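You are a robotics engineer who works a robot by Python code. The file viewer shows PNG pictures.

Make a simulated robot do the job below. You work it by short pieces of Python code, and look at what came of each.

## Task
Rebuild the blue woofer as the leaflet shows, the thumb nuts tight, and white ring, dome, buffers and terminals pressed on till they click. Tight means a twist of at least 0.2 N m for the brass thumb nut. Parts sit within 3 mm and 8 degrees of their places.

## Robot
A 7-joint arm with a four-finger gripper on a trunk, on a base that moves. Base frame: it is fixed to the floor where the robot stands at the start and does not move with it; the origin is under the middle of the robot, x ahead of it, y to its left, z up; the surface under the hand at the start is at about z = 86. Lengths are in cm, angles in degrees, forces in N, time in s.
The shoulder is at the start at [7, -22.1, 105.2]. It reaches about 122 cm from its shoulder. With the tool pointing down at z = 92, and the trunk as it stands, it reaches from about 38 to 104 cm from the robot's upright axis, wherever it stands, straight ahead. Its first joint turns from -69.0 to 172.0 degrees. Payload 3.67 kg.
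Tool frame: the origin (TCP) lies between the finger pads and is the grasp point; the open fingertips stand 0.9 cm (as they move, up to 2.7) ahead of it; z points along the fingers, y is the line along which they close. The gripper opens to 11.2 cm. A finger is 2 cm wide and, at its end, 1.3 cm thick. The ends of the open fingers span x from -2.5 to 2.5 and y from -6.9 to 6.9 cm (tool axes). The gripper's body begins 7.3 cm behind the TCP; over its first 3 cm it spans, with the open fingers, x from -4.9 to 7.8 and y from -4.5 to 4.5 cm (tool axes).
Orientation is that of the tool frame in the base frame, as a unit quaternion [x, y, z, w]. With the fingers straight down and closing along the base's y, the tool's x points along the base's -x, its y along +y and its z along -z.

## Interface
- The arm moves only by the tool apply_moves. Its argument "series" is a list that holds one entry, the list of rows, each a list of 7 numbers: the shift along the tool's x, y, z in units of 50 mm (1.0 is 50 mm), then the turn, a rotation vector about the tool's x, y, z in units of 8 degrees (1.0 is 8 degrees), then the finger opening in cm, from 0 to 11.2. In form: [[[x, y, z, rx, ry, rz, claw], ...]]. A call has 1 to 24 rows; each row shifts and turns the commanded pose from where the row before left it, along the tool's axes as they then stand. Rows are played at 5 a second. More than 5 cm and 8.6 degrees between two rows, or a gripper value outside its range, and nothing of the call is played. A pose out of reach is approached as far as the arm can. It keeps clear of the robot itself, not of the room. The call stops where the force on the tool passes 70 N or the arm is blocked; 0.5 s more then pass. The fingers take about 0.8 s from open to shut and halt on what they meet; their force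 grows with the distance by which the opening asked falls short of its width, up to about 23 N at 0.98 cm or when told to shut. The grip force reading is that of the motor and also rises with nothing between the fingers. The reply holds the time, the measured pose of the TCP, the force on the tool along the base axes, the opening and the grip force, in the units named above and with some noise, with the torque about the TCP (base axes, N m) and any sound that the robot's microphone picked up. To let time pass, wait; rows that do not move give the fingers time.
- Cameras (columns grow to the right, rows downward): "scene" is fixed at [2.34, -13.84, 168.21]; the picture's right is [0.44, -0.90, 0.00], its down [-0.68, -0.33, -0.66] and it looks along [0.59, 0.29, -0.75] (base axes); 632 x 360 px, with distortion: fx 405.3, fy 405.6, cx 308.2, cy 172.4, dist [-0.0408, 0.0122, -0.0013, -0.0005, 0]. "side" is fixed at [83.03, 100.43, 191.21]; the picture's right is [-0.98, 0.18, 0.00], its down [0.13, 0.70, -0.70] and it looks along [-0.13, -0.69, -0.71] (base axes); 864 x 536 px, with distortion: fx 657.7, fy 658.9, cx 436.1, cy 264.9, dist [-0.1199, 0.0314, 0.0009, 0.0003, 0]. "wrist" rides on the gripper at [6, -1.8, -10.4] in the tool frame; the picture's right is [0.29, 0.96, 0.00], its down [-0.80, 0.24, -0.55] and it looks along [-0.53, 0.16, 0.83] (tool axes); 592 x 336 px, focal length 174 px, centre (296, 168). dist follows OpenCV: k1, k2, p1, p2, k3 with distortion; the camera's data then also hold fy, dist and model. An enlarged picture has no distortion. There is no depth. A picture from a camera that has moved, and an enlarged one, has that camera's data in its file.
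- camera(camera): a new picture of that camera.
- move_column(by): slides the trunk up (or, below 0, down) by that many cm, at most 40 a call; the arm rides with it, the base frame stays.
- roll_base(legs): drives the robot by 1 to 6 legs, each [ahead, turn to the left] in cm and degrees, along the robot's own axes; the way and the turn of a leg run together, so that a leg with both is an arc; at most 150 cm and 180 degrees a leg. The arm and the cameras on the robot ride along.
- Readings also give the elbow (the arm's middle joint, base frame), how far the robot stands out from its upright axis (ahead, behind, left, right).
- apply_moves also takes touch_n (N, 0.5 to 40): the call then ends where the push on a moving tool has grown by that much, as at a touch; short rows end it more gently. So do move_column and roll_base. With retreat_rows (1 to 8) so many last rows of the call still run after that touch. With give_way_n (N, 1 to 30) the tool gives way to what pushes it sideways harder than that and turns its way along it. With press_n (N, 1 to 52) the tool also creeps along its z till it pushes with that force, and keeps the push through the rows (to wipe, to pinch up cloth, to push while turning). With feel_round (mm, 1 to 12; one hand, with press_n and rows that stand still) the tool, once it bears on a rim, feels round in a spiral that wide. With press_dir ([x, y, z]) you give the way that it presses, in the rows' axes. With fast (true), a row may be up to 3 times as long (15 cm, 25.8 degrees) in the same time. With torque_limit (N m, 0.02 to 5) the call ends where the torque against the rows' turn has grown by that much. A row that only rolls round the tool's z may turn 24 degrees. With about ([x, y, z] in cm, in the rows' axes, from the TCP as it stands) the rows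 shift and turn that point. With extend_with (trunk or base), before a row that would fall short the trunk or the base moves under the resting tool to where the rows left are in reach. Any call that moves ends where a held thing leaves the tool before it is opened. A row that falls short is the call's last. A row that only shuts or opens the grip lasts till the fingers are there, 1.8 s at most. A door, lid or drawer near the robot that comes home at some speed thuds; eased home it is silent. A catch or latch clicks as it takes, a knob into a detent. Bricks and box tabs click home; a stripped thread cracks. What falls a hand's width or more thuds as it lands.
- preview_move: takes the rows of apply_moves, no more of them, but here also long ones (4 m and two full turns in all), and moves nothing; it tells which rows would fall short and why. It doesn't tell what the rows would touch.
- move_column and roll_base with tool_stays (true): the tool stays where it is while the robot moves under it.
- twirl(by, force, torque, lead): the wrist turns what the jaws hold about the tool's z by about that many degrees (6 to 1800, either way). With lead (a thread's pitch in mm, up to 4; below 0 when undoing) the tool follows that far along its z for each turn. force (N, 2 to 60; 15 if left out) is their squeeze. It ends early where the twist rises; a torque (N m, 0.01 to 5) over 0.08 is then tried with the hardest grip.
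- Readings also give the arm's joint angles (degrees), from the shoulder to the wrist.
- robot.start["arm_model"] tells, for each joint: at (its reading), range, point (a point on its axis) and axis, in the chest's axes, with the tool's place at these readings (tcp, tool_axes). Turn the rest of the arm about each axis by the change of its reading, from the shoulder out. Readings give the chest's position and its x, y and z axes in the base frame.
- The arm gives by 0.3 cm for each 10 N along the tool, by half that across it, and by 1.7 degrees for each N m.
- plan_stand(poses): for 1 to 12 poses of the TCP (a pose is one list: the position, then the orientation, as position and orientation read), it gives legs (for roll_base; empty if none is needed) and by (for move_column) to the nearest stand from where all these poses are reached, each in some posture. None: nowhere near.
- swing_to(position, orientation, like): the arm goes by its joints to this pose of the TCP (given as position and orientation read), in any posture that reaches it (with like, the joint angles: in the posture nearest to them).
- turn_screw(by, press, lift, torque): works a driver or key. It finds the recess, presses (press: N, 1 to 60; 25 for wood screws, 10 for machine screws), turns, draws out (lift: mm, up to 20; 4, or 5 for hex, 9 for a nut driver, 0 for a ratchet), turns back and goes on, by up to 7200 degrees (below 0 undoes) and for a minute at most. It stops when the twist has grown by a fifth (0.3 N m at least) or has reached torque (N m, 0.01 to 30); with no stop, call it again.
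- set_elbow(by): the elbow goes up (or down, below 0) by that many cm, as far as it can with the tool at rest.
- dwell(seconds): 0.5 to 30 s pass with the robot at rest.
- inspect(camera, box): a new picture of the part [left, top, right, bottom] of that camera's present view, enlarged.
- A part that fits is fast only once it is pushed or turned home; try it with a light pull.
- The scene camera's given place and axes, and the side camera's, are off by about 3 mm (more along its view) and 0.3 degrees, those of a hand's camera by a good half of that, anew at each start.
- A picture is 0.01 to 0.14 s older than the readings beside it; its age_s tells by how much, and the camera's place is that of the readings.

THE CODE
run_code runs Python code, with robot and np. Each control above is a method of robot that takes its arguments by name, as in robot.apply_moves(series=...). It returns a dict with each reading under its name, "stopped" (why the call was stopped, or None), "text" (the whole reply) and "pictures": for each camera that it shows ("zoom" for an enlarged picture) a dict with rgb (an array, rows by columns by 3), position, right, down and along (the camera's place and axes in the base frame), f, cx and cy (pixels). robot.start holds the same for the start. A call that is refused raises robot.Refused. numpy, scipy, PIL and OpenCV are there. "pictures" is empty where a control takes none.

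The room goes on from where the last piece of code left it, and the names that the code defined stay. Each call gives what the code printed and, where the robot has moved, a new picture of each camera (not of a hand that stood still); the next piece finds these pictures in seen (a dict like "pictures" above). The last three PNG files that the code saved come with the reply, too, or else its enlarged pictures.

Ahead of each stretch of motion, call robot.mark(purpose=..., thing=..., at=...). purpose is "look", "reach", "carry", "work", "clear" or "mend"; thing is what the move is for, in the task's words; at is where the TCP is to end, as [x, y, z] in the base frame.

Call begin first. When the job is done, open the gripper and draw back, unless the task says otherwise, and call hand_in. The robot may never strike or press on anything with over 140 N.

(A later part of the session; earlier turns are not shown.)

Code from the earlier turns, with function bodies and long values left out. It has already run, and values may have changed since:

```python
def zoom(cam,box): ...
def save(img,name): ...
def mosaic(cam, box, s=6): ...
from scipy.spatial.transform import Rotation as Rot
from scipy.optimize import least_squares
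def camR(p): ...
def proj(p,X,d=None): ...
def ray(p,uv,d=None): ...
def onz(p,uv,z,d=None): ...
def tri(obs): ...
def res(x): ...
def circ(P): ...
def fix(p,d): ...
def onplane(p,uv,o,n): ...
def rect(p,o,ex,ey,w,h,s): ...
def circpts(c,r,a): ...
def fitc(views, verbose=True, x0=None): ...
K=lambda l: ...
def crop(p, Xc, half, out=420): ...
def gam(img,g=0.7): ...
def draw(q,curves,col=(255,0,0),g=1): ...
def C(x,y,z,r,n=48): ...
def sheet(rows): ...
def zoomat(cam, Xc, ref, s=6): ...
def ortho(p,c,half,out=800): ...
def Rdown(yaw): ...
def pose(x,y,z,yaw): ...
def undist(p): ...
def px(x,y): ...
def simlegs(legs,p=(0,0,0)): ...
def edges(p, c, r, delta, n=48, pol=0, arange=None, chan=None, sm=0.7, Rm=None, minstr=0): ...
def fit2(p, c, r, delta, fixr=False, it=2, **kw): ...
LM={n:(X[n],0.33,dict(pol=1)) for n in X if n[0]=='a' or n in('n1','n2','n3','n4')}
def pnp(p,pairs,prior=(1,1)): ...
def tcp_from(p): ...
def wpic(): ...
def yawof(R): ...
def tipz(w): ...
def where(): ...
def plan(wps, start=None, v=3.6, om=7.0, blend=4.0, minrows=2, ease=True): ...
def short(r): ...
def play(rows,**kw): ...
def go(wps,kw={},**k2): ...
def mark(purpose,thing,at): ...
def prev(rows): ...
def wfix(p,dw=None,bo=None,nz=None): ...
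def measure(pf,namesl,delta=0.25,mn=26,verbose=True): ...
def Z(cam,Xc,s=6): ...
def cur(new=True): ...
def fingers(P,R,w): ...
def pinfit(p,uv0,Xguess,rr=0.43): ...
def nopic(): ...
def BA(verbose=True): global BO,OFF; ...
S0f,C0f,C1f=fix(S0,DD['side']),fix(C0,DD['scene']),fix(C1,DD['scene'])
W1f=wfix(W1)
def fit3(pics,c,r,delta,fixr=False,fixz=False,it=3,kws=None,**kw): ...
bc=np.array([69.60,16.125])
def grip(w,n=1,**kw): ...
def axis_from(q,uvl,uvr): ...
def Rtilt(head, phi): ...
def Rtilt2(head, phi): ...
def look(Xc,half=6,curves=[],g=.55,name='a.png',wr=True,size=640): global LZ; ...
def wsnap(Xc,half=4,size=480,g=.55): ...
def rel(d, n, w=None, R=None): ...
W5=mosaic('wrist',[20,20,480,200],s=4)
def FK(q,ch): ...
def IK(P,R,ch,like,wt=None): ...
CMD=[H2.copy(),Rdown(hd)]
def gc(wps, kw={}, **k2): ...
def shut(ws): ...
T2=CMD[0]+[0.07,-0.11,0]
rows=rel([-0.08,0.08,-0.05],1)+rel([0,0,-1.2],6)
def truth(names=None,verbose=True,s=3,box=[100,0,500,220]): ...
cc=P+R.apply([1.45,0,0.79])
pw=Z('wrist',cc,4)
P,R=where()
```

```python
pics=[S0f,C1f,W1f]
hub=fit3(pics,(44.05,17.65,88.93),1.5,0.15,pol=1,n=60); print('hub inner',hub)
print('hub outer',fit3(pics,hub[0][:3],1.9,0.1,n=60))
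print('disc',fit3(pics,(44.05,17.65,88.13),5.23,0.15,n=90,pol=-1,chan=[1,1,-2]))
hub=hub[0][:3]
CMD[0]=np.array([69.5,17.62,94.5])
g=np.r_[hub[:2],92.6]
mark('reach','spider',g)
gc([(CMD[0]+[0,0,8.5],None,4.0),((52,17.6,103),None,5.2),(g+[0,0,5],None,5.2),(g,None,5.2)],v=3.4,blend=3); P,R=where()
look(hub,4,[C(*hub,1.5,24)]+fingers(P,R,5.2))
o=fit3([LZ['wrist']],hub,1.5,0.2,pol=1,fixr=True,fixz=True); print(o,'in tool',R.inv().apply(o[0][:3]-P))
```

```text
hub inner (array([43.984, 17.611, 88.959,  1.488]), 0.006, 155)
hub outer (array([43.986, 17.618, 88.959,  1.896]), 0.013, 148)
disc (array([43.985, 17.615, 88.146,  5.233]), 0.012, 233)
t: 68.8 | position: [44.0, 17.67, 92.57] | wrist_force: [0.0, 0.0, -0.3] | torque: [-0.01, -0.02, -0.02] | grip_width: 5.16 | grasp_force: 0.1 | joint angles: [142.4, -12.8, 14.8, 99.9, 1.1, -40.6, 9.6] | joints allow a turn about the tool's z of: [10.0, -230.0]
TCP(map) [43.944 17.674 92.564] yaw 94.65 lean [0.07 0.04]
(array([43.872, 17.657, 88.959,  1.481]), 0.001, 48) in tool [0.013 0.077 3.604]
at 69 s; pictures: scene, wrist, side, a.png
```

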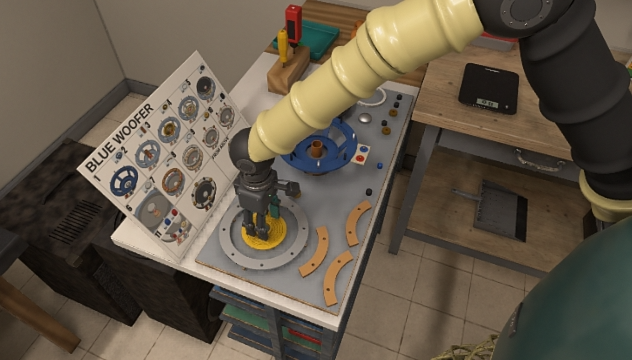

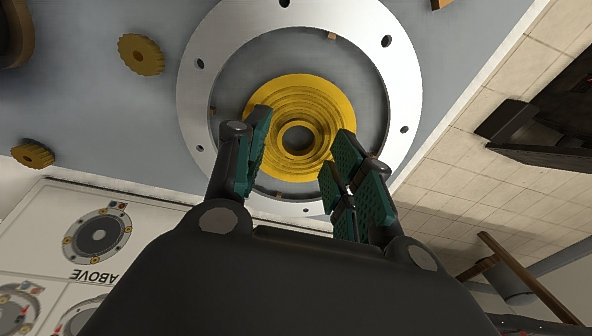

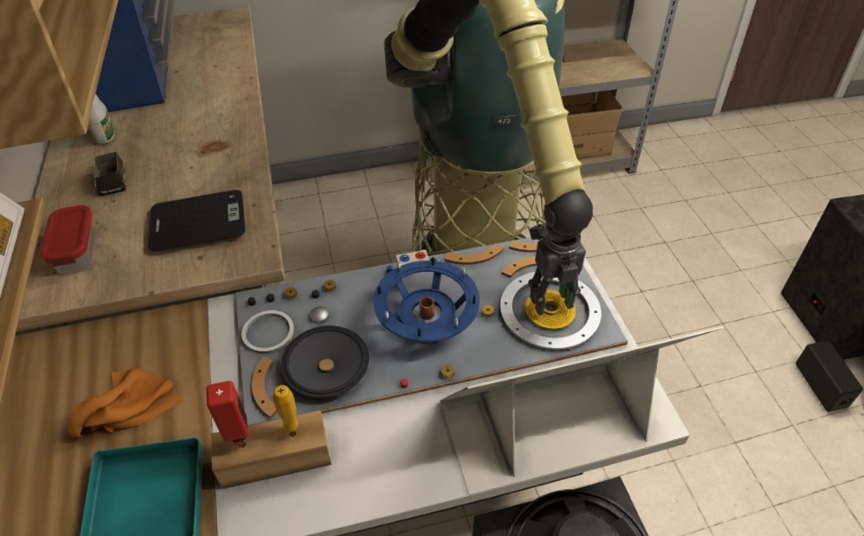

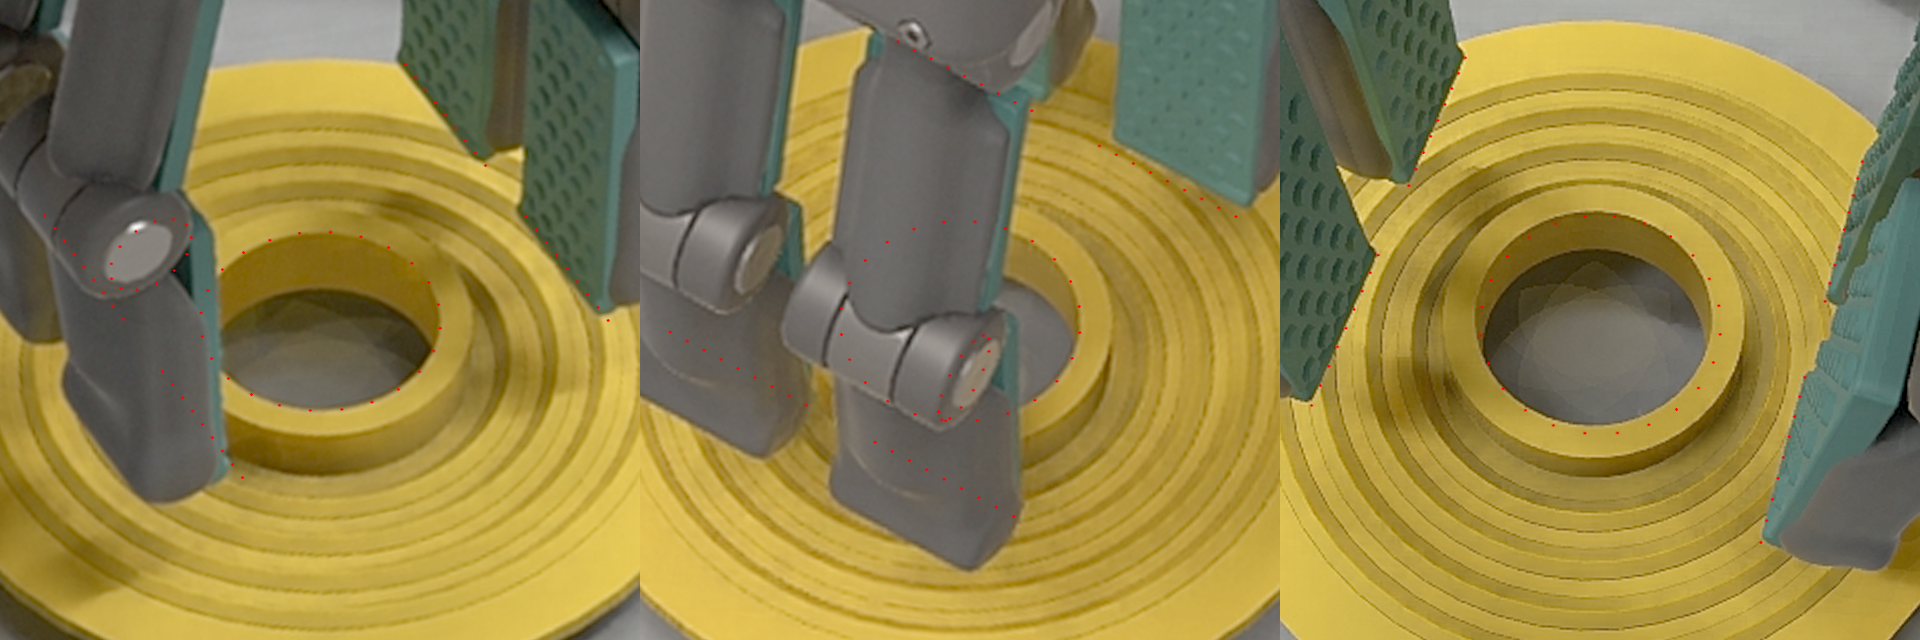

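```python
g2=CMD[0]+CMD[1].apply([0,0.05,0])-[0,0,1.47]
mark('reach','spider',g2)
gc([(g2,None,5.2)],kw=dict(touch_n=2.5),v=0.6); where()
ims=[wsnap(hub)]
for w in (4.4,3.95,3.6,3.2):
    r=shut([w]); ims.append(wsnap(hub))
    if r['grasp_force']>6: break
save(np.hstack(ims[-4:]),'a.png')
```

```text
t: 70.3 | position: [43.91, 17.72, 90.98] | wrist_force: [0.3, -0.2, -0.7] | torque: [-0.03, -0.03, -0.02] | grip_width: 5.16 | grasp_force: 0.0 | joint angles: [141.1, -13.1, 14.5, 100.0, 1.0, -39.2, 9.6] | joints allow a turn about the tool's z of: [10.0, -230.0]
TCP(map) [43.818 17.541 91.027] yaw 94.77 lean [0.16 0.1 ]
t: 70.9 | position: [43.93, 17.76, 90.93] | wrist_force: [0.5, -0.6, -0.2] | mean force: [0.11, 0.15, -0.31] | torque: [0.0, 0.03, -0.02] | grip_width: 4.37 | grasp_force: 0.0 | joint angles: [141.1, -13.1, 14.5, 100.0, 1.0, -39.2, 9.6] | joints allow a turn about the tool's z of: [10.0, -230.0]
t: 71.5 | position: [43.94, 17.77, 90.9] | wrist_force: [-0.8, -0.3, 0.6] | mean force: [-0.39, 0.1, -0.11] | torque: [0.0, -0.03, 0.0] | grip_width: 3.96 | grasp_force: 0.1 | joint angles: [141.0, -13.1, 14.5, 99.9, 1.0, -39.2, 9.6] | joints allow a turn about the tool's z of: [10.0, -230.0]
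t: 72.3 | position: [44.1, 17.68, 90.93] | wrist_force: [0.4, -0.6, -0.1] | mean force: [0.09, 0.21, -0.05] | torque: [-0.03, -0.01, 0.01] | grip_width: 3.57 | grasp_force: 0.0 | joint angles: [141.1, -13.1, 14.5, 100.0, 1.0, -39.2, 9.6] | joints allow a turn about the tool's z of: [10.0, -230.0]
t: 72.9 | position: [44.11, 17.69, 90.91] | wrist_force: [0.3, -0.3, -0.3] | mean force: [0.09, -0.02, 0.11] | torque: [-0.02, 0.01, 0.01] | grip_width: 3.52 | grasp_force: 6.7 | joint angles: [141.1, -13.0, 14.5, 100.0, 1.0, -39.2, 9.6] | joints allow a turn about the tool's z of: [10.0, -230.0]
at 73 s; pictures: scene, wrist, side, a.png
```

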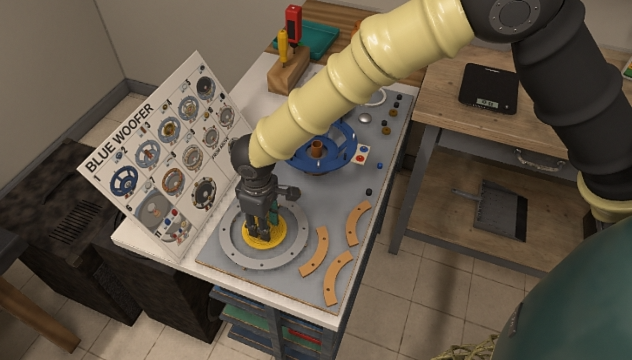

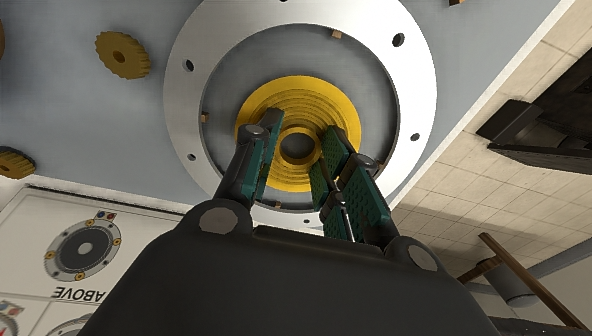

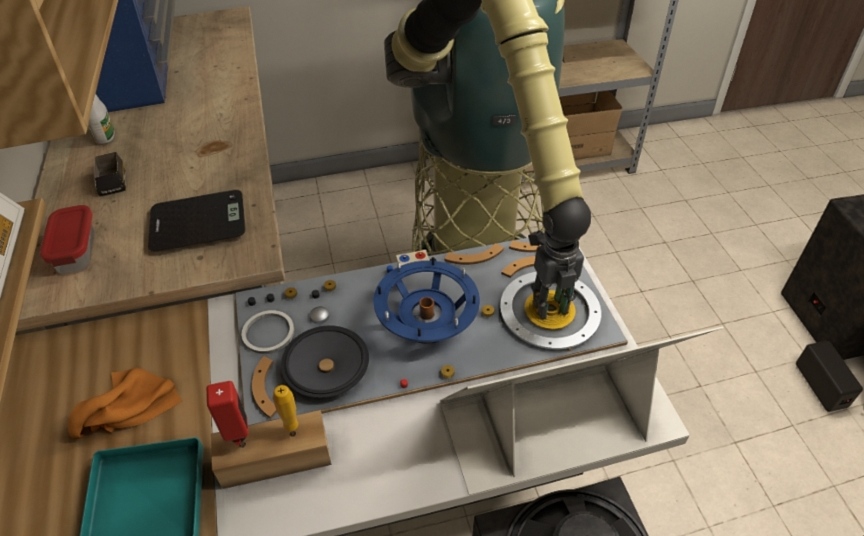

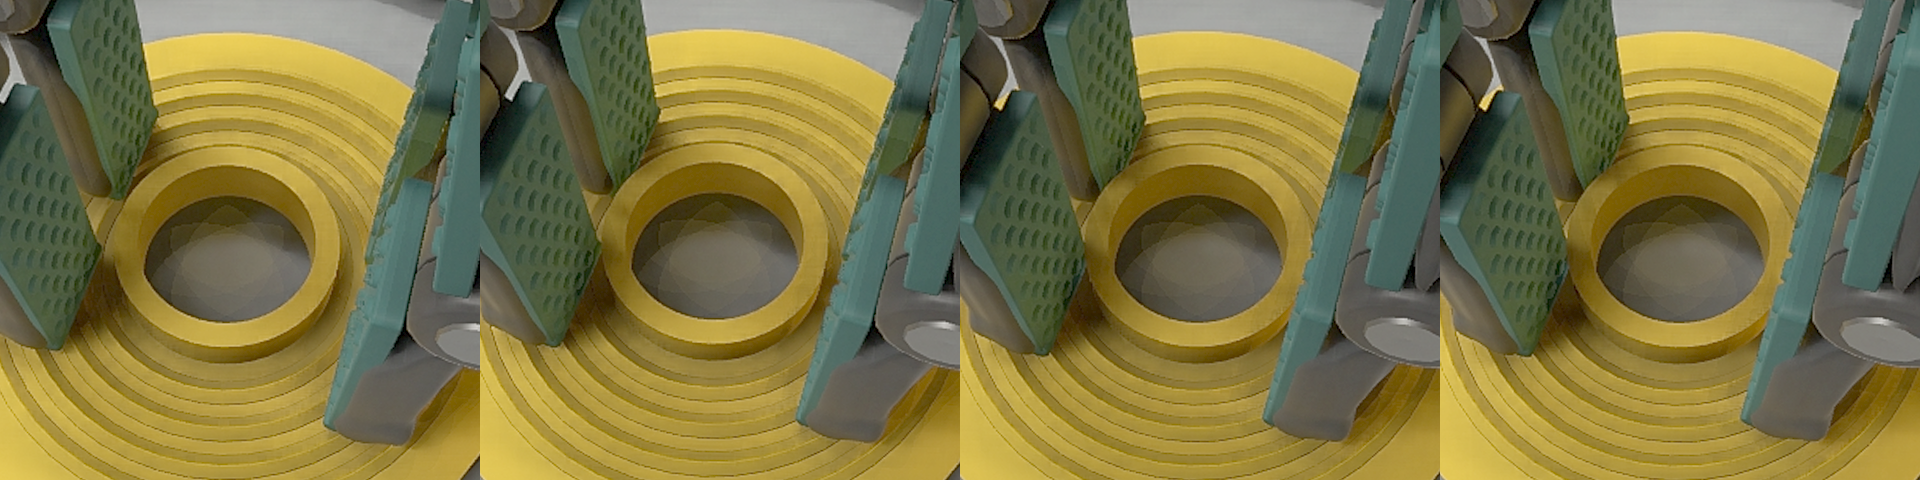

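```python
r=shut([2.88]); assert r['grip_width']>3.35
P,R=where(); o=fit3([Z('wrist',hub,4)],hub,1.488,0.2,pol=1,fixr=True); ht=R.inv().apply(o[0][:3]-P); print(o,'hub in tool',ht)
coil=np.array([69.62,16.16,93.78])
# hub foot is 1.8 below its top
T=np.r_[coil[:2],93.78+0.6+1.8+ht[2]]
mark('carry','spider',T)
gc([(CMD[0]+[0,0,11.5],None,None),(np.r_[T[:2],102.8],None,None),(T,None,None)],v=3.0,blend=2.5); P,R=where()
hc=P+R.apply(ht); look(hc-[0,0,1],6.5,[C(*hc,1.488,24),C(*coil,1.41,24)])
print('hub',fit3([LZ['side'],LZ['scene']],hc,1.488,0.2,pol=1,fixr=True),hc)
print('disc',fit3([LZ['side'],LZ['scene']],hc-[0,0,0.81],5.233,0.25,n=90,pol=-1,chan=[1,1,-2],fixr=True))
```

```text
t: 73.6 | position: [44.09, 17.71, 90.91] | wrist_force: [-0.7, -0.3, -0.6] | mean force: [-0.03, -0.09, 0.13] | torque: [0.0, -0.01, 0.03] | grip_width: 3.52 | grasp_force: 13.2 | joint angles: [141.1, -13.0, 14.5, 100.0, 1.0, -39.2, 9.6] | joints allow a turn about the tool's z of: [10.0, -230.0]
TCP(map) [43.945 17.614 91.028] yaw 94.61 lean [0.1  0.19]
(array([43.95 , 17.621, 88.989,  1.488]), 0.001, 48) hub in tool [-0.    -0.002  2.04 ]
t: 77.2 | position: [69.78, 16.38, 98.04] | wrist_force: [0.6, -0.3, -0.3] | torque: [0.01, 0.03, 0.01] | grip_width: 3.52 | grasp_force: 13.4 | joint angles: [147.4, 5.4, 1.9, 104.2, -8.1, -43.5, -4.4] | joints allow a turn about the tool's z of: [90.0, -210.0]
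TCP(map) [69.614 16.291 98.051] yaw 94.67 lean [-0.03  0.15]
hub (array([69.692, 16.383, 96.285,  1.488]), 0.003, 44) [69.614 16.297 96.011]
disc (array([69.672, 16.252, 95.097,  5.233]), 0.01, 94)
at 77 s; pictures: scene, wrist, side, a.png
```

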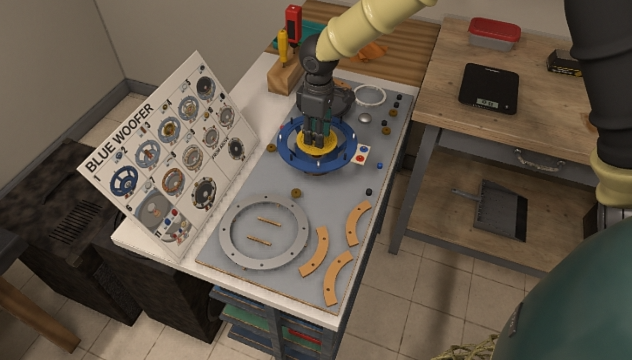

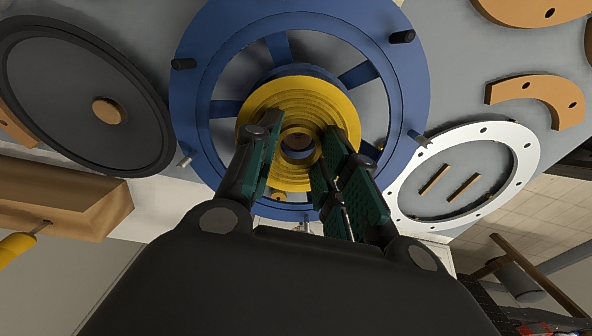

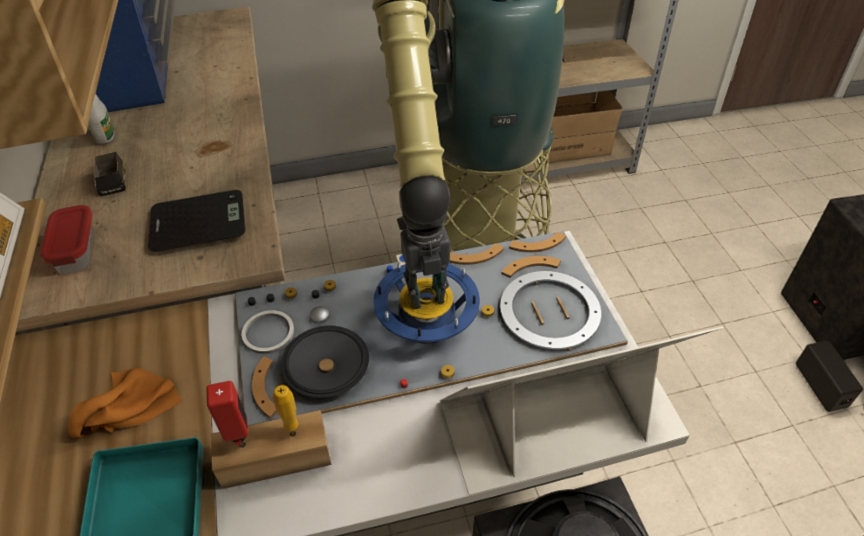

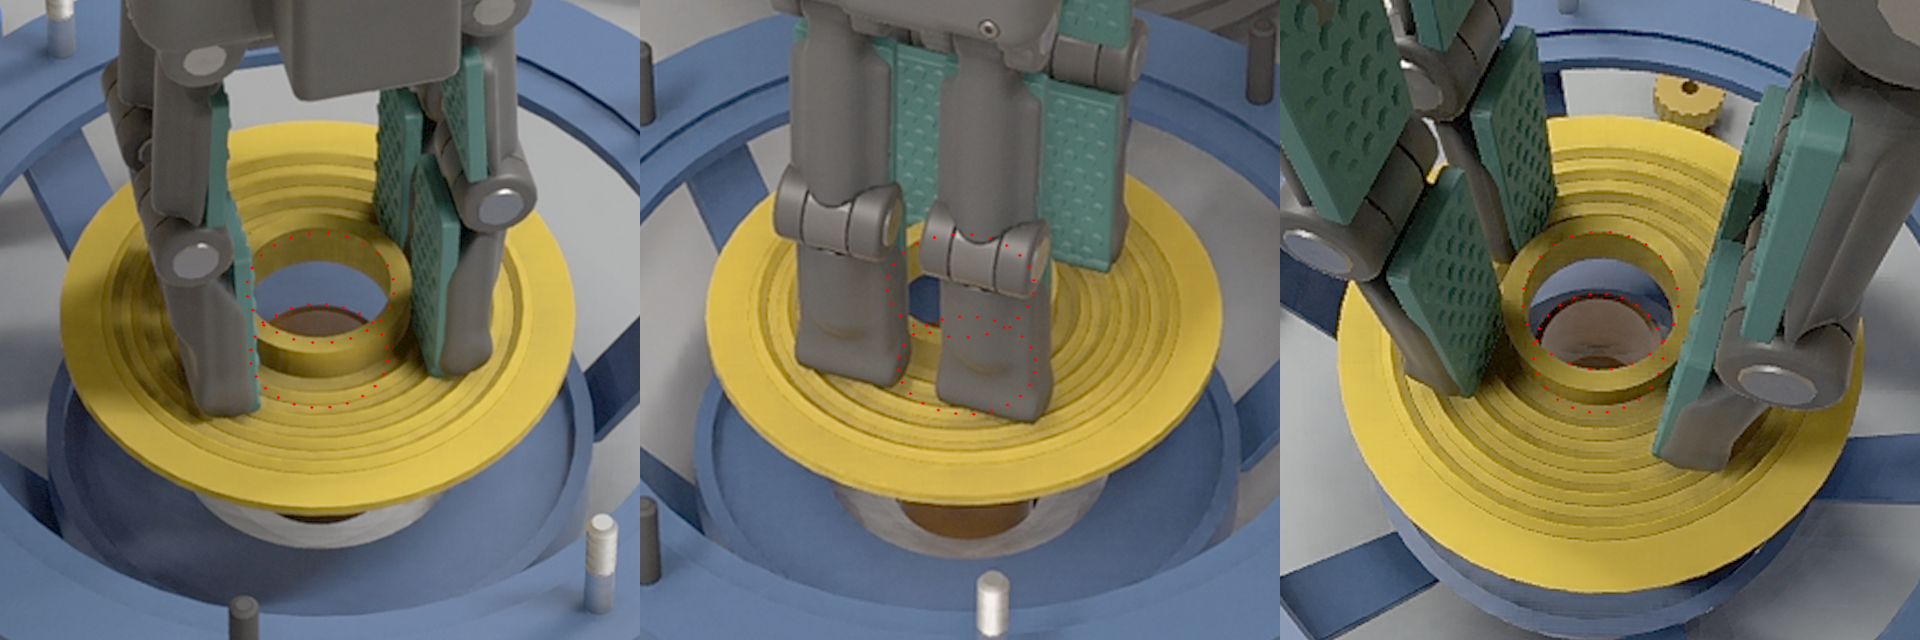

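```python
def wview(box=(120,0,480,205),s=3):
    return wfix(mosaic('wrist',list(box),s=s))
def shiftp(p,x,piv):
    q=dict(p); Rm=Rot.from_rotvec(x[3:6]).as_matrix()
    q['position']=piv+Rm@(p['position']-piv)+x[:3]
    for a in('right','down','along'): q[a]=Rm@p[a]
    return q
def localise(pf,circles,delta=0.22,verbose=True,rs_=0.08):
    # correct the wrist picture's pose from circles of known place; returns picture, TCP, R
    P,R=cur(False); x=np.zeros(6)
    for it in range(4):
        q=shiftp(pf,x,P); E=[]
        for c,rr,kw in circles:
            uv,st,_=edges(q,c,rr,delta if rr>0.6 else min(delta,0.2),n=int(np.clip(rr*24,24,150)),minstr=2,**kw)
            if len(uv)>3: E.append((np.array(c),rr,uv))
        def rs(y):
            q=shiftp(pf,y,P); o=[]
            for c,rr,uv in E:
                Q=onz(q,uv,c[2]); o.append(np.hypot(Q[:,0]-c[0],Q[:,1]-c[1])-rr)
            return np.concatenate(o)
        def full(y):
            e=rs(y); sc=0.05 if it==0 else 0.02
            return np.r_[np.sign(e)*np.sqrt(np.log1p((e/sc)**2)),y[:3]/0.15,y[3:]/np.radians(rs_)]
        x=least_squares(full,x,x_scale=[1,1,1,.05,.05,.05]).x; delta=max(delta*0.6,0.06)
    e=rs(x); Pt=P+x[:3]; Rt=Rot.from_rotvec(x[3:])*R
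    if verbose: print('true TCP',Pt,'yaw %.2f'%yawof(Rt),'lean',np.degrees(Rt.apply([0,0,1])[:2]).round(2),'corr',x[:3],np.degrees(x[3:]),'inliers',int((abs(e)<.03).sum()),'/',len(e))
    return shiftp(pf,x,P),Pt,Rt
BASK=[(np.r_[bc,94.97],10.357,{}),(np.r_[bc,94.77],7.664,{}),(np.r_[bc,94.96],8.465,{})]
SEAT=[(np.r_[bc,91.56],5.68,{})]
pf=wview(); pq,Pt,Rt=localise(pf,BASK+SEAT)
o=fit3([pq],Pt+Rt.apply(ht),1.488,0.12,pol=1,fixr=True); print(o, Pt+Rt.apply(ht))
o=fit3([pq],Pt+Rt.apply(ht)-[0,0,.81],5.233,0.15,n=90,pol=-1,chan=[1,1,-2],fixr=True); print(o)
save(draw(pq,[C(*c,rr,90) for c,rr,_ in BASK+SEAT]+[C(*coil,1.41)]),'a.png')
```

```text
true TCP [69.678 16.206 98.185] yaw 94.67 lean [-0.03  0.16] corr [ 0.064 -0.086  0.134] [ 0.011 -0.003  0.   ] inliers 344 / 405
(array([69.679, 16.219, 96.131,  1.488]), 0.001, 39) [69.679 16.212 96.145]
(array([69.675, 16.223, 95.316,  5.233]), 0.004, 63)
at 77 s; pictures: a.png
```

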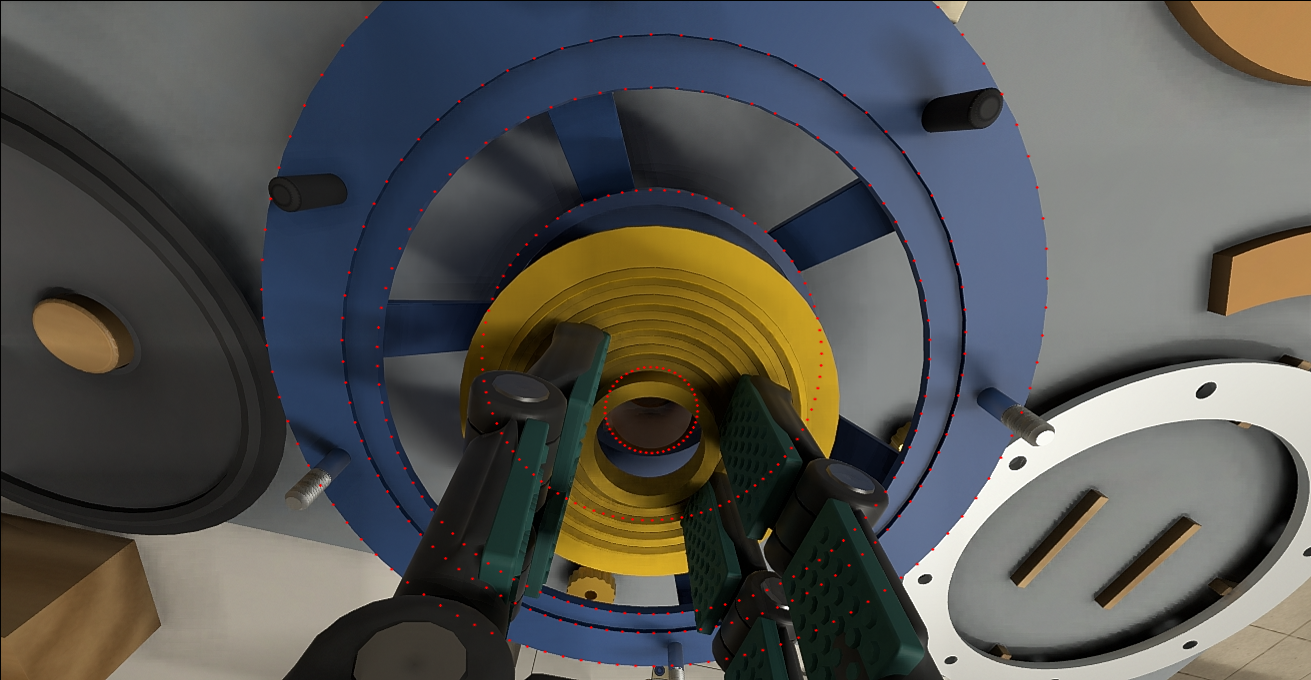

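```python
T2=np.r_[69.61,16.14,CMD[0][2]-4.3]
mark('carry','spider',T2+[0,0,.35])
gc([(T2,None,None)],kw=dict(touch_n=3),v=0.35,ease=False); P,R=where()
pf=wview(); pq,Pt,Rt=localise(pf,BASK)
o=fit3([pq],Pt+Rt.apply(ht)-[0,0,.81],5.233,0.15,n=90,pol=-1,chan=[1,1,-2],fixr=True); print(o)
save(gam(pq['rgb']),'a.png')
```

```text
t: 80.4 | position: [69.82, 16.46, 94.2] | wrist_force: [0.1, 0.4, 0.8] | torque: [-0.02, 0.06, 0.04] | grip_width: 3.52 | grasp_force: 13.0 | joint angles: [144.4, 5.3, 1.7, 104.9, -8.3, -39.8, -4.3] | joints allow a turn about the tool's z of: [100.0, -210.0] | stopped in row 13: the force on the tool changed by as much as was asked; the commanded pose now lies on the row's line, as far along as the tool got
TCP(map) [69.816 16.223 94.349] yaw 94.65 lean [0.13 0.1 ]
true TCP [69.739 16.181 94.282] yaw 94.65 lean [0.01 0.16] corr [-0.078 -0.042 -0.067] [0.066 0.119 0.   ] inliers 219 / 240
(array([69.733, 16.202, 91.426,  5.233]), 0.007, 56)
at 80 s; pictures: scene, wrist, side, a.png
```

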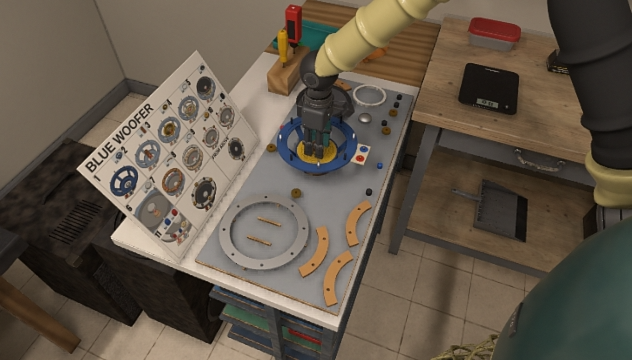

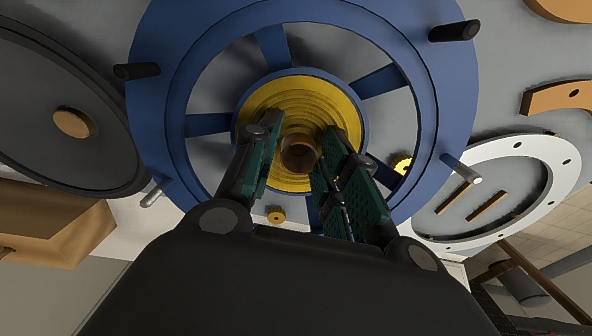

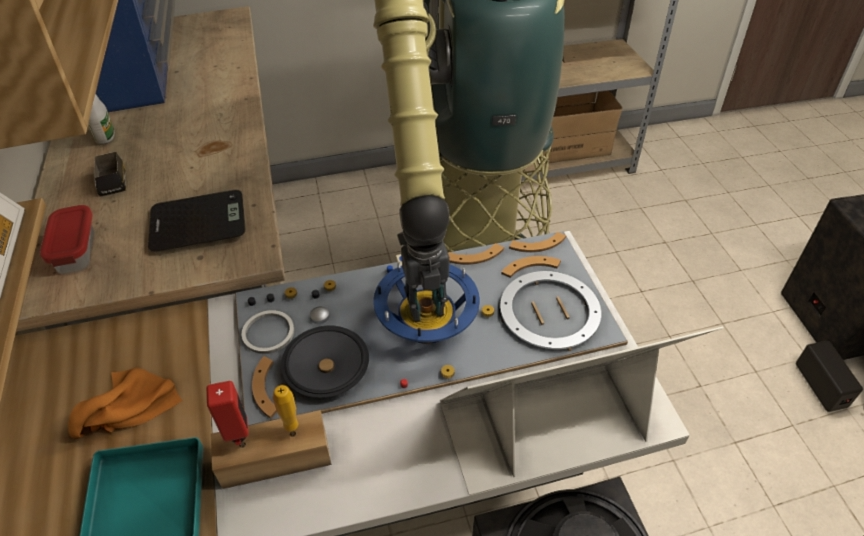

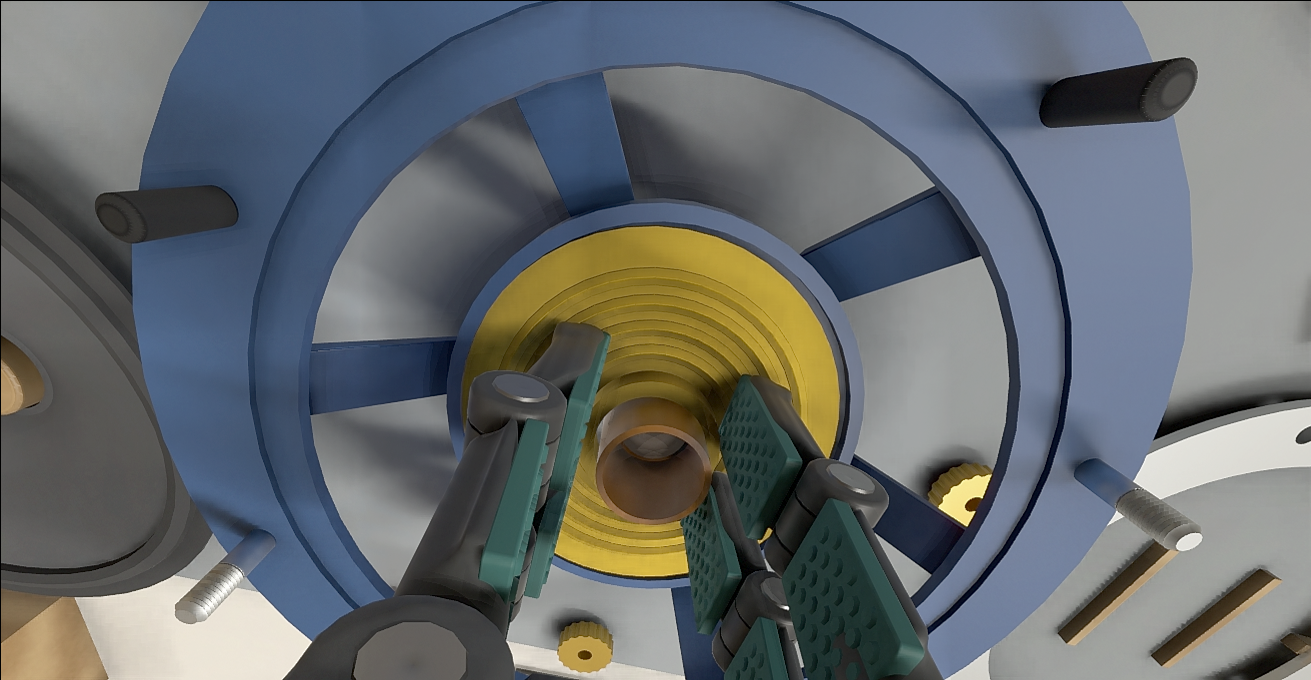

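```python
# strut edges: each lies in an upright plane 0.75 beside the strut's radial line
def strut(p,uv,az,side,hw):
    a=np.radians(az); er=np.array([np.cos(a),np.sin(a),0]); et=np.array([-np.sin(a),np.cos(a),0])
    Q=onplane(p,uv,np.r_[bc,0]+side*hw*et,et); return np.c_[(Q-np.r_[bc,0])@er,Q[:,2]]
for uv in [(311,346),(452,338),(312,414),(446,395),(518,99),(570,215),(603,72),(634,200),(935,188),(806,256),(977,257),(841,301)]:
    z=94.5 if np.hypot(uv[0]-655,uv[1]-400)>290 else 91.3
    d=onz(pq,uv,z)[0][:2]-bc; print(uv,np.hypot(*d).round(2),np.degrees(np.arctan2(d[1],d[0])).round(1))
for hw in (0.7,0.75,0.8):
    print(hw,'wrist',strut(pq,[(311,346),(452,338)],4.6,-1,hw).ravel(),strut(pq,[(312,414),(446,395)],4.6,1,hw).ravel())
    print('   side',strut(S0f,K([(1098,415),(1142,495)]),-55.4,1,hw).ravel(),strut(S0f,K([(1131,390),(1172,470)]),-55.4,-1,hw).ravel())
    print('   side',strut(S0f,K([(1312,355),(1298,443)]),-115.4,1,hw).ravel(),strut(S0f,K([(1352,364),(1340,452)]),-115.4,-1,hw).ravel())
W5f=wfix(W5)
wr=fit3([S0f,C1f,W5f],(101.7,12.95,88.1),4.486,0.2,n=90,pol=1); print('white inner',wr); print('white outer',fit3([S0f,C1f,W5f],wr[0][:3],5.276,0.12,n=90,pol=-1))
nopic()
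```

```text
(311, 346) 7.61 -5.7
(452, 338) 5.82 -6.1
(312, 414) 7.55 5.7
(446, 395) 5.76 9.9
(518, 99) 7.6 -51.7
(570, 215) 5.76 -48.9
(603, 72) 7.65 -62.0
(634, 200) 5.73 -63.7
(935, 188) 7.61 -105.6
(806, 256) 5.76 -106.2
(977, 257) 7.57 -117.0
(841, 301) 5.77 -120.5
0.7 wrist [ 8.217 93.114  5.98  90.325] [ 8.013 93.625  5.829 90.962]
   side [ 8.279 93.417  6.076 90.803] [ 8.001 93.899  5.95  91.166]
   side [ 8.066 93.842  6.063 91.172] [ 8.526 93.278  6.828 90.265]
0.75 wrist [ 8.163 93.218  5.945 90.454] [ 8.055 93.545  5.855 90.863]
   side [ 8.219 93.501  6.017 90.89 ] [ 8.06  93.817  6.007 91.082]
   side [ 8.247 93.647  6.24  90.971] [ 8.333 93.487  6.64  90.479]
0.8 wrist [ 8.108 93.323  5.911 90.584] [ 8.097 93.466  5.882 90.765]
   side [ 8.159 93.586  5.959 90.976] [ 8.119 93.735  6.064 90.998]
   side [ 8.427 93.451  6.416 90.77 ] [ 8.141 93.695  6.451 90.694]
white inner (array([101.67 ,  12.881,  88.103,   4.476]), 0.004, 174)
white outer (array([101.669,  12.883,  88.106,   5.235]), 0.005, 171)
at 80 s; pictures: none, as the robot has not moved
```

```python
CMD[0]=np.array([69.66,16.16,94.28])
mark('clear','spider',CMD[0]+[0,0,8])
play(rel([-0.09,-0.04,0],1)+[[0,0,0,0,0,0,3.9],[0,0,0,0,0,0,4.8]]); CMD[0]=np.array([69.6,16.13,94.28])
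wrc=wr[0][:3]; g=np.r_[wrc[:2],90.6]
mark('reach','white ring',g)
gc([(CMD[0]+[0,0,8.3],None,4.8),((90,14,102),118,11.2),(g+[0,0,5],124.6,11.2),(g,None,11.2)],v=3.4,blend=3); P,R=where()
pf=wview((60,0,560,260),2.5); pq,Pt,Rt=localise(pf,[(wrc,4.476,dict(pol=1)),(wrc,5.235,dict(pol=-1))]+[(LM[n][0],LM[n][1],LM[n][2]) for n in('a4a','a4b','n3','n4')])
print('ring in tool',Rt.inv().apply(wrc-Pt))
save(draw(pq,[C(*wrc,5.235,90)]+fingers(Pt,Rt,11.2),g=.6),'a.png')
print('spider',fit3([Z('side',np.r_[bc,91.4]),Z('scene',np.r_[bc,91.4])],np.r_[bc,92.22],1.488,0.15,n=90,pol=0,fixr=True),fit3([Z('side',np.r_[bc,91.4]),Z('scene',np.r_[bc,91.4])],np.r_[bc,91.42],5.233,0.15,n=90,pol=-1,chan=[1,1,-2],fixr=True))
```

```text
t: 81.4 | position: [69.74, 16.27, 94.31] | wrist_force: [-0.5, 0.8, -0.3] | mean force: [-0.02, 0.05, -0.24] | torque: [-0.02, 0.03, -0.01] | grip_width: 4.81 | grasp_force: 0.1 | joint angles: [144.5, 5.3, 1.8, 105.0, -8.3, -39.8, -4.3] | joints allow a turn about the tool's z of: [100.0, -210.0]
t: 85.6 | position: [101.63, 12.98, 90.65] | wrist_force: [-0.3, 0.1, -0.5] | torque: [0.0, 0.0, -0.03] | grip_width: 11.17 | grasp_force: 0.1 | joint angles: [143.1, 33.2, -7.2, 92.9, -29.3, -46.9, -45.1] | joints allow a turn about the tool's z of: [280.0, -150.0]
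TCP(map) [101.536  12.825  90.723] yaw 124.60 lean [-0.16  0.04]
true TCP [101.51   12.813  90.751] yaw 124.58 lean [-0.19  0.07] corr [-0.026 -0.012  0.028] [ 0.037  0.03  -0.019] inliers 281 / 285
ring in tool [ 0.042 -0.176  2.648]
spider (array([69.684, 16.174, 92.255,  1.501]), 0.004, 111) (array([69.678, 16.174, 91.447,  5.242]), 0.005, 136)
at 86 s; pictures: scene, wrist, side, a.png
```

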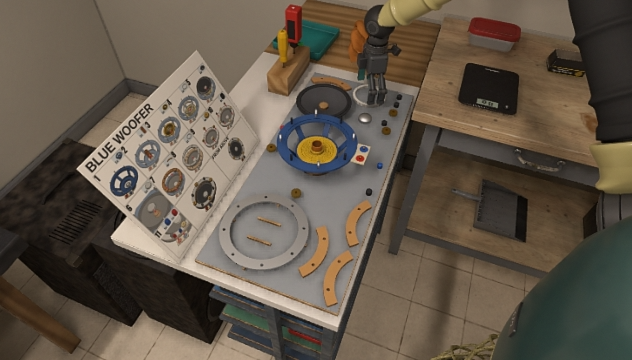

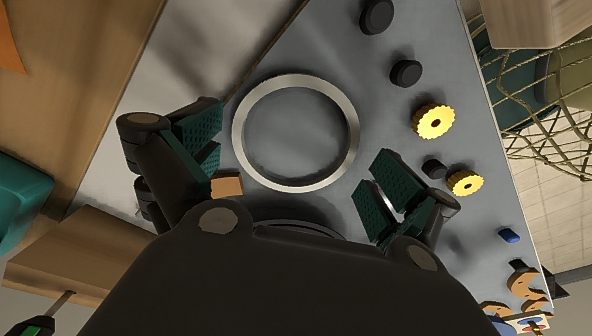

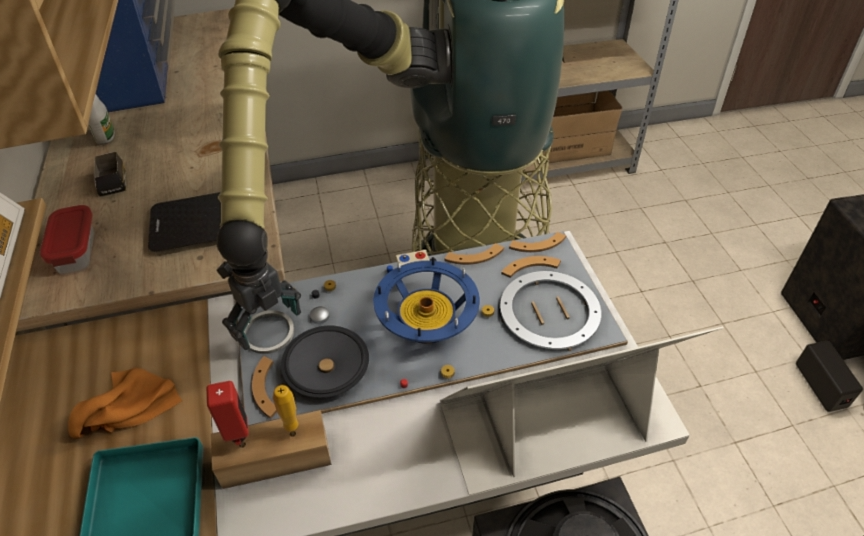

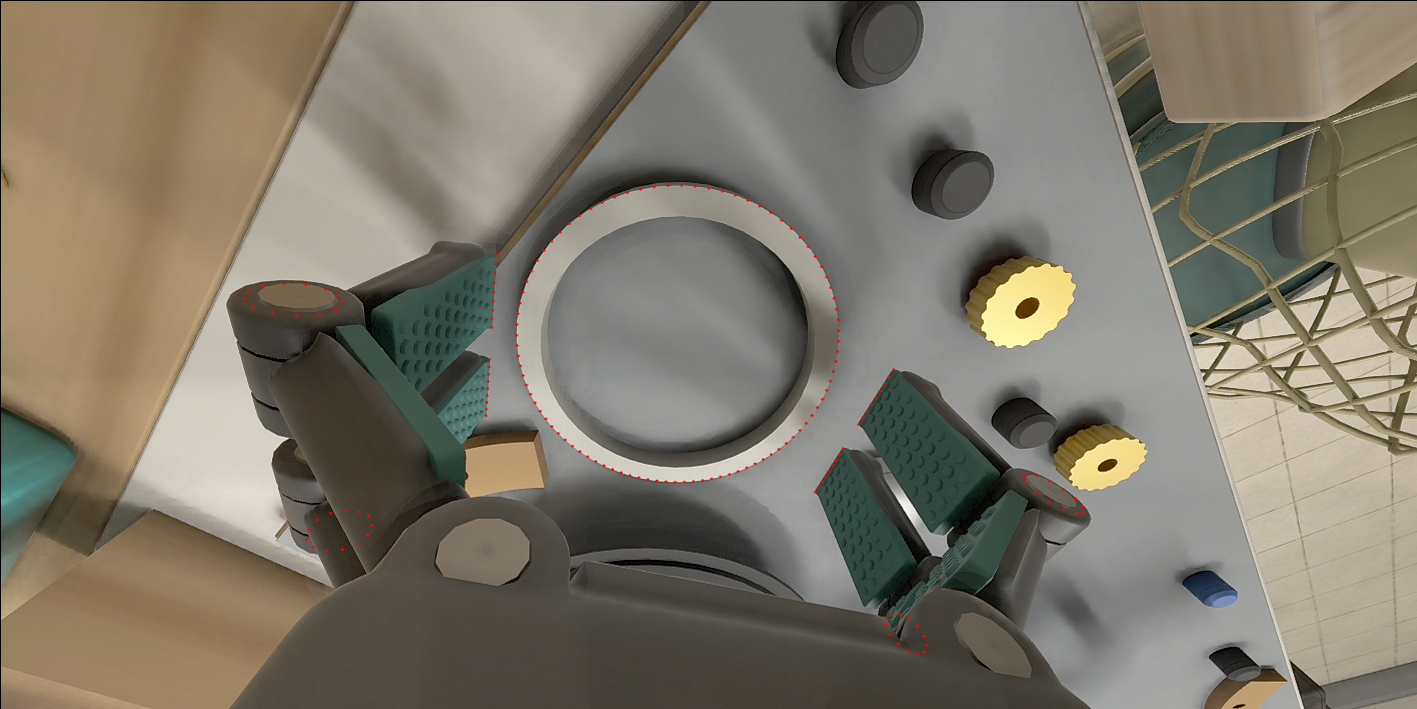

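```python
CMD[0]=CMD[0]+[-0.12,-0.05,0.1]
g2=np.r_[wrc[:2],88.75]
mark('reach','white ring',g2)
gc([(np.r_[wrc[:2],89.9],None,None),(g2,None,None)],kw=dict(touch_n=3),v=0.6,blend=0.3); where()
pf=wview((140,40,460,230),3); pq,Pt,Rt=localise(pf,[(wrc,4.476,dict(pol=1)),(wrc,5.235,dict(pol=-1))]); print('ring in tool',Rt.inv().apply(wrc-Pt))
assert abs(Rt.inv().apply(wrc-Pt)[1])<0.3
r=shut([10.8,10.4,10.0]); P,R=where()
pf=wview((140,40,460,230),3); o=fit3([pf],wrc,4.476,0.25,n=90,pol=1,fixr=True); wt=R.inv().apply(o[0][:3]-P); print(o,wt)
save(gam(pf['rgb'],.6),'a.png')
```

```text
t: 87.1 | position: [101.67, 13.08, 88.66] | wrist_force: [-0.4, 0.7, 0.7] | torque: [0.0, 0.0, 0.03] | grip_width: 11.17 | grasp_force: 0.0 | joint angles: [141.3, 33.5, -7.0, 92.8, -29.5, -45.3, -45.1] | joints allow a turn about the tool's z of: [280.0, -150.0]
TCP(map) [101.689  12.819  88.63 ] yaw 124.57 lean [-0.21 -0.07]
true TCP [101.611  12.829  88.708] yaw 124.57 lean [-0.2  -0.07] corr [-0.077  0.01   0.078] [-0.002 -0.008  0.   ] inliers 219 / 221
ring in tool [-0.01  -0.08   0.605]
t: 88.2 | position: [101.68, 12.94, 88.71] | wrist_force: [-0.4, -0.3, 1.5] | mean force: [-0.14, 0.06, 0.74] | torque: [-0.06, 0.06, -0.04] | grip_width: 10.42 | grasp_force: 8.8 | joint angles: [141.4, 33.5, -7.0, 92.9, -29.4, -45.4, -45.1] | joints allow a turn about the tool's z of: [280.0, -150.0]
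TCP(map) [101.646  12.852  88.773] yaw 124.56 lean [-0.23 -0.06]
(array([101.643,  12.85 ,  88.098,   4.476]), 0.002, 75) [0.001 0.    0.675]
at 88 s; pictures: scene, wrist, side, a.png
```

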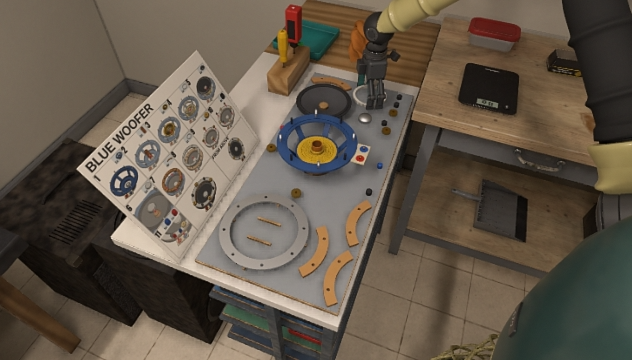

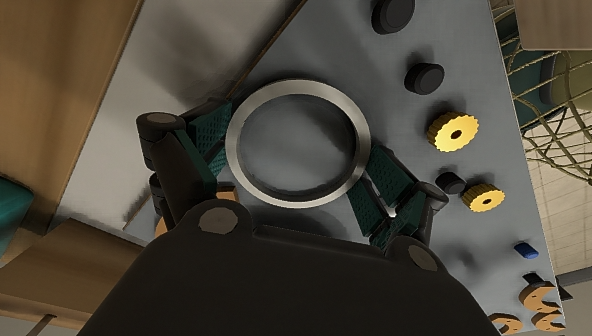

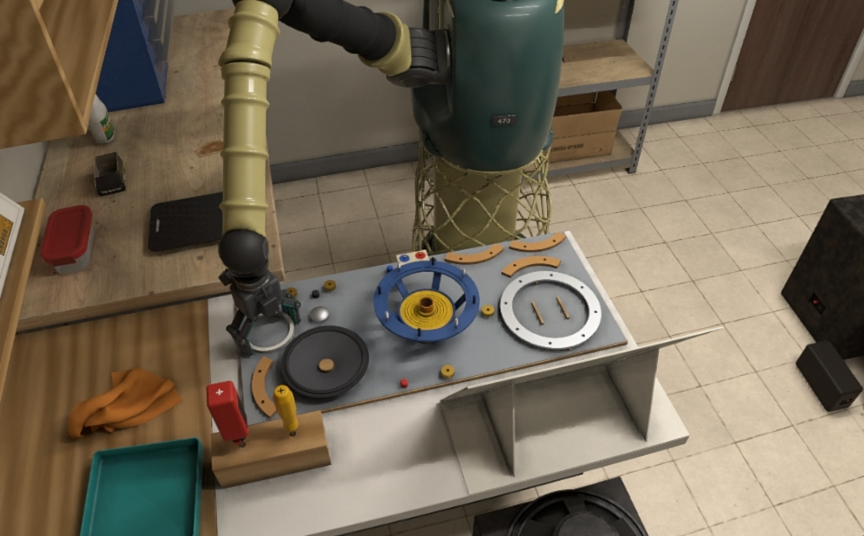

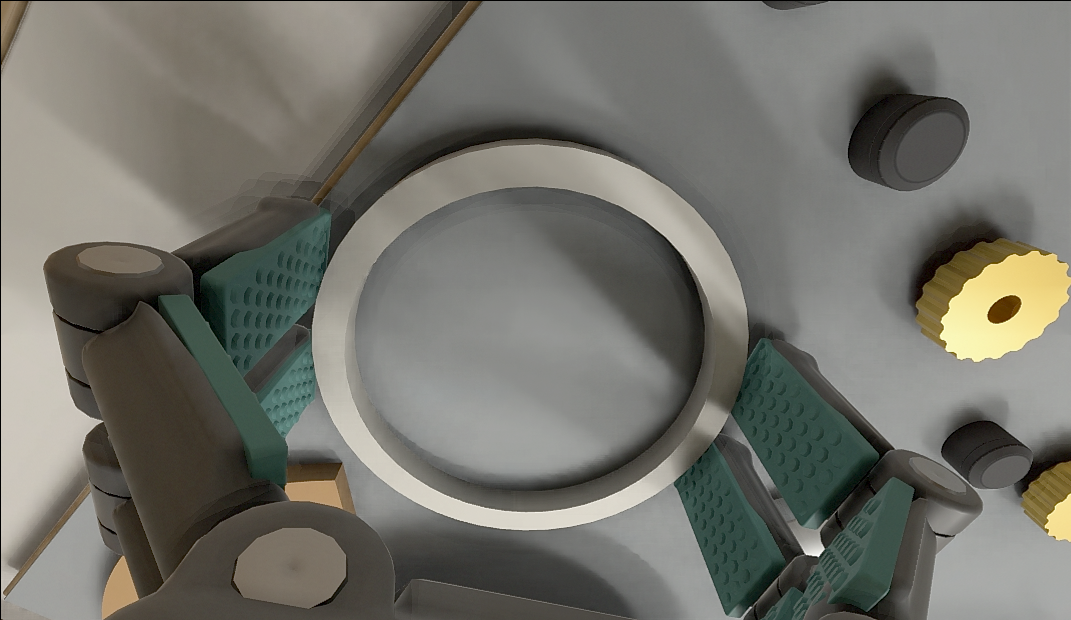

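```python
r=shut([9.45]); assert r['grip_width']>10.2
CMD[0]=np.array([101.65,12.86,88.75])
T=np.r_[bc,93.85]
mark('carry','white ring',T)
gc([(CMD[0]+[0,0,6],None,None),((86,15,101.5),None,None),(np.r_[bc,101.5],None,None),(np.r_[bc,96.5],None,None)],v=3.0,blend=3)
gc([(T,None,None)],kw=dict(touch_n=3),v=0.5,ease=False); where()
pf=wview((120,0,500,230),3); pq,Pt,Rt=localise(pf,BASK)
o=fit3([pq],Pt+Rt.apply(wt),4.476,0.15,n=90,pol=0,fixr=True); print(o,Rt.inv().apply(o[0][:3]-Pt))
save(draw(pq,[C(*bc,91.56,5.68,90)],g=.6),'b.png')
look(np.r_[bc,92.5],8.5,wr=False,size=900)
```

```text
t: 88.7 | position: [101.78, 12.98, 88.63] | wrist_force: [0.7, -1.8, 1.7] | mean force: [0.49, -0.54, 1.8] | torque: [0.09, -0.1, -0.04] | grip_width: 10.42 | grasp_force: 22.2 | joint angles: [141.3, 33.5, -7.0, 92.8, -29.4, -45.4, -45.1] | joints allow a turn about the tool's z of: [280.0, -150.0]
t: 92.5 | position: [69.47, 16.1, 96.4] | wrist_force: [0.3, -0.2, -0.8] | torque: [-0.01, -0.02, 0.02] | grip_width: 10.42 | grasp_force: 21.9 | joint angles: [145.8, 10.8, 6.7, 104.8, -18.7, -43.1, -25.5] | joints allow a turn about the tool's z of: [130.0, -180.0]
t: 94.2 | position: [69.76, 16.29, 93.52] | wrist_force: [-0.2, 0.4, 0.4] | torque: [-0.01, 0.0, 0.0] | grip_width: 10.42 | grasp_force: 22.1 | joint angles: [143.5, 10.6, 6.3, 105.0, -19.1, -40.6, -25.4] | joints allow a turn about the tool's z of: [130.0, -180.0]
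TCP(map) [69.669 16.137 93.5  ] yaw 124.50 lean [-0.06  0.  ]
true TCP [69.702 16.123 93.633] yaw 124.50 lean [-0.1   0.06] corr [ 0.033 -0.014  0.132] [0.054 0.036 0.   ] inliers 163 / 213
(array([69.706, 16.128, 92.941,  4.476]), 0.004, 78) [-0.    -0.007  0.692]
at 94 s; pictures: scene, wrist, side, b.png, a.png
```

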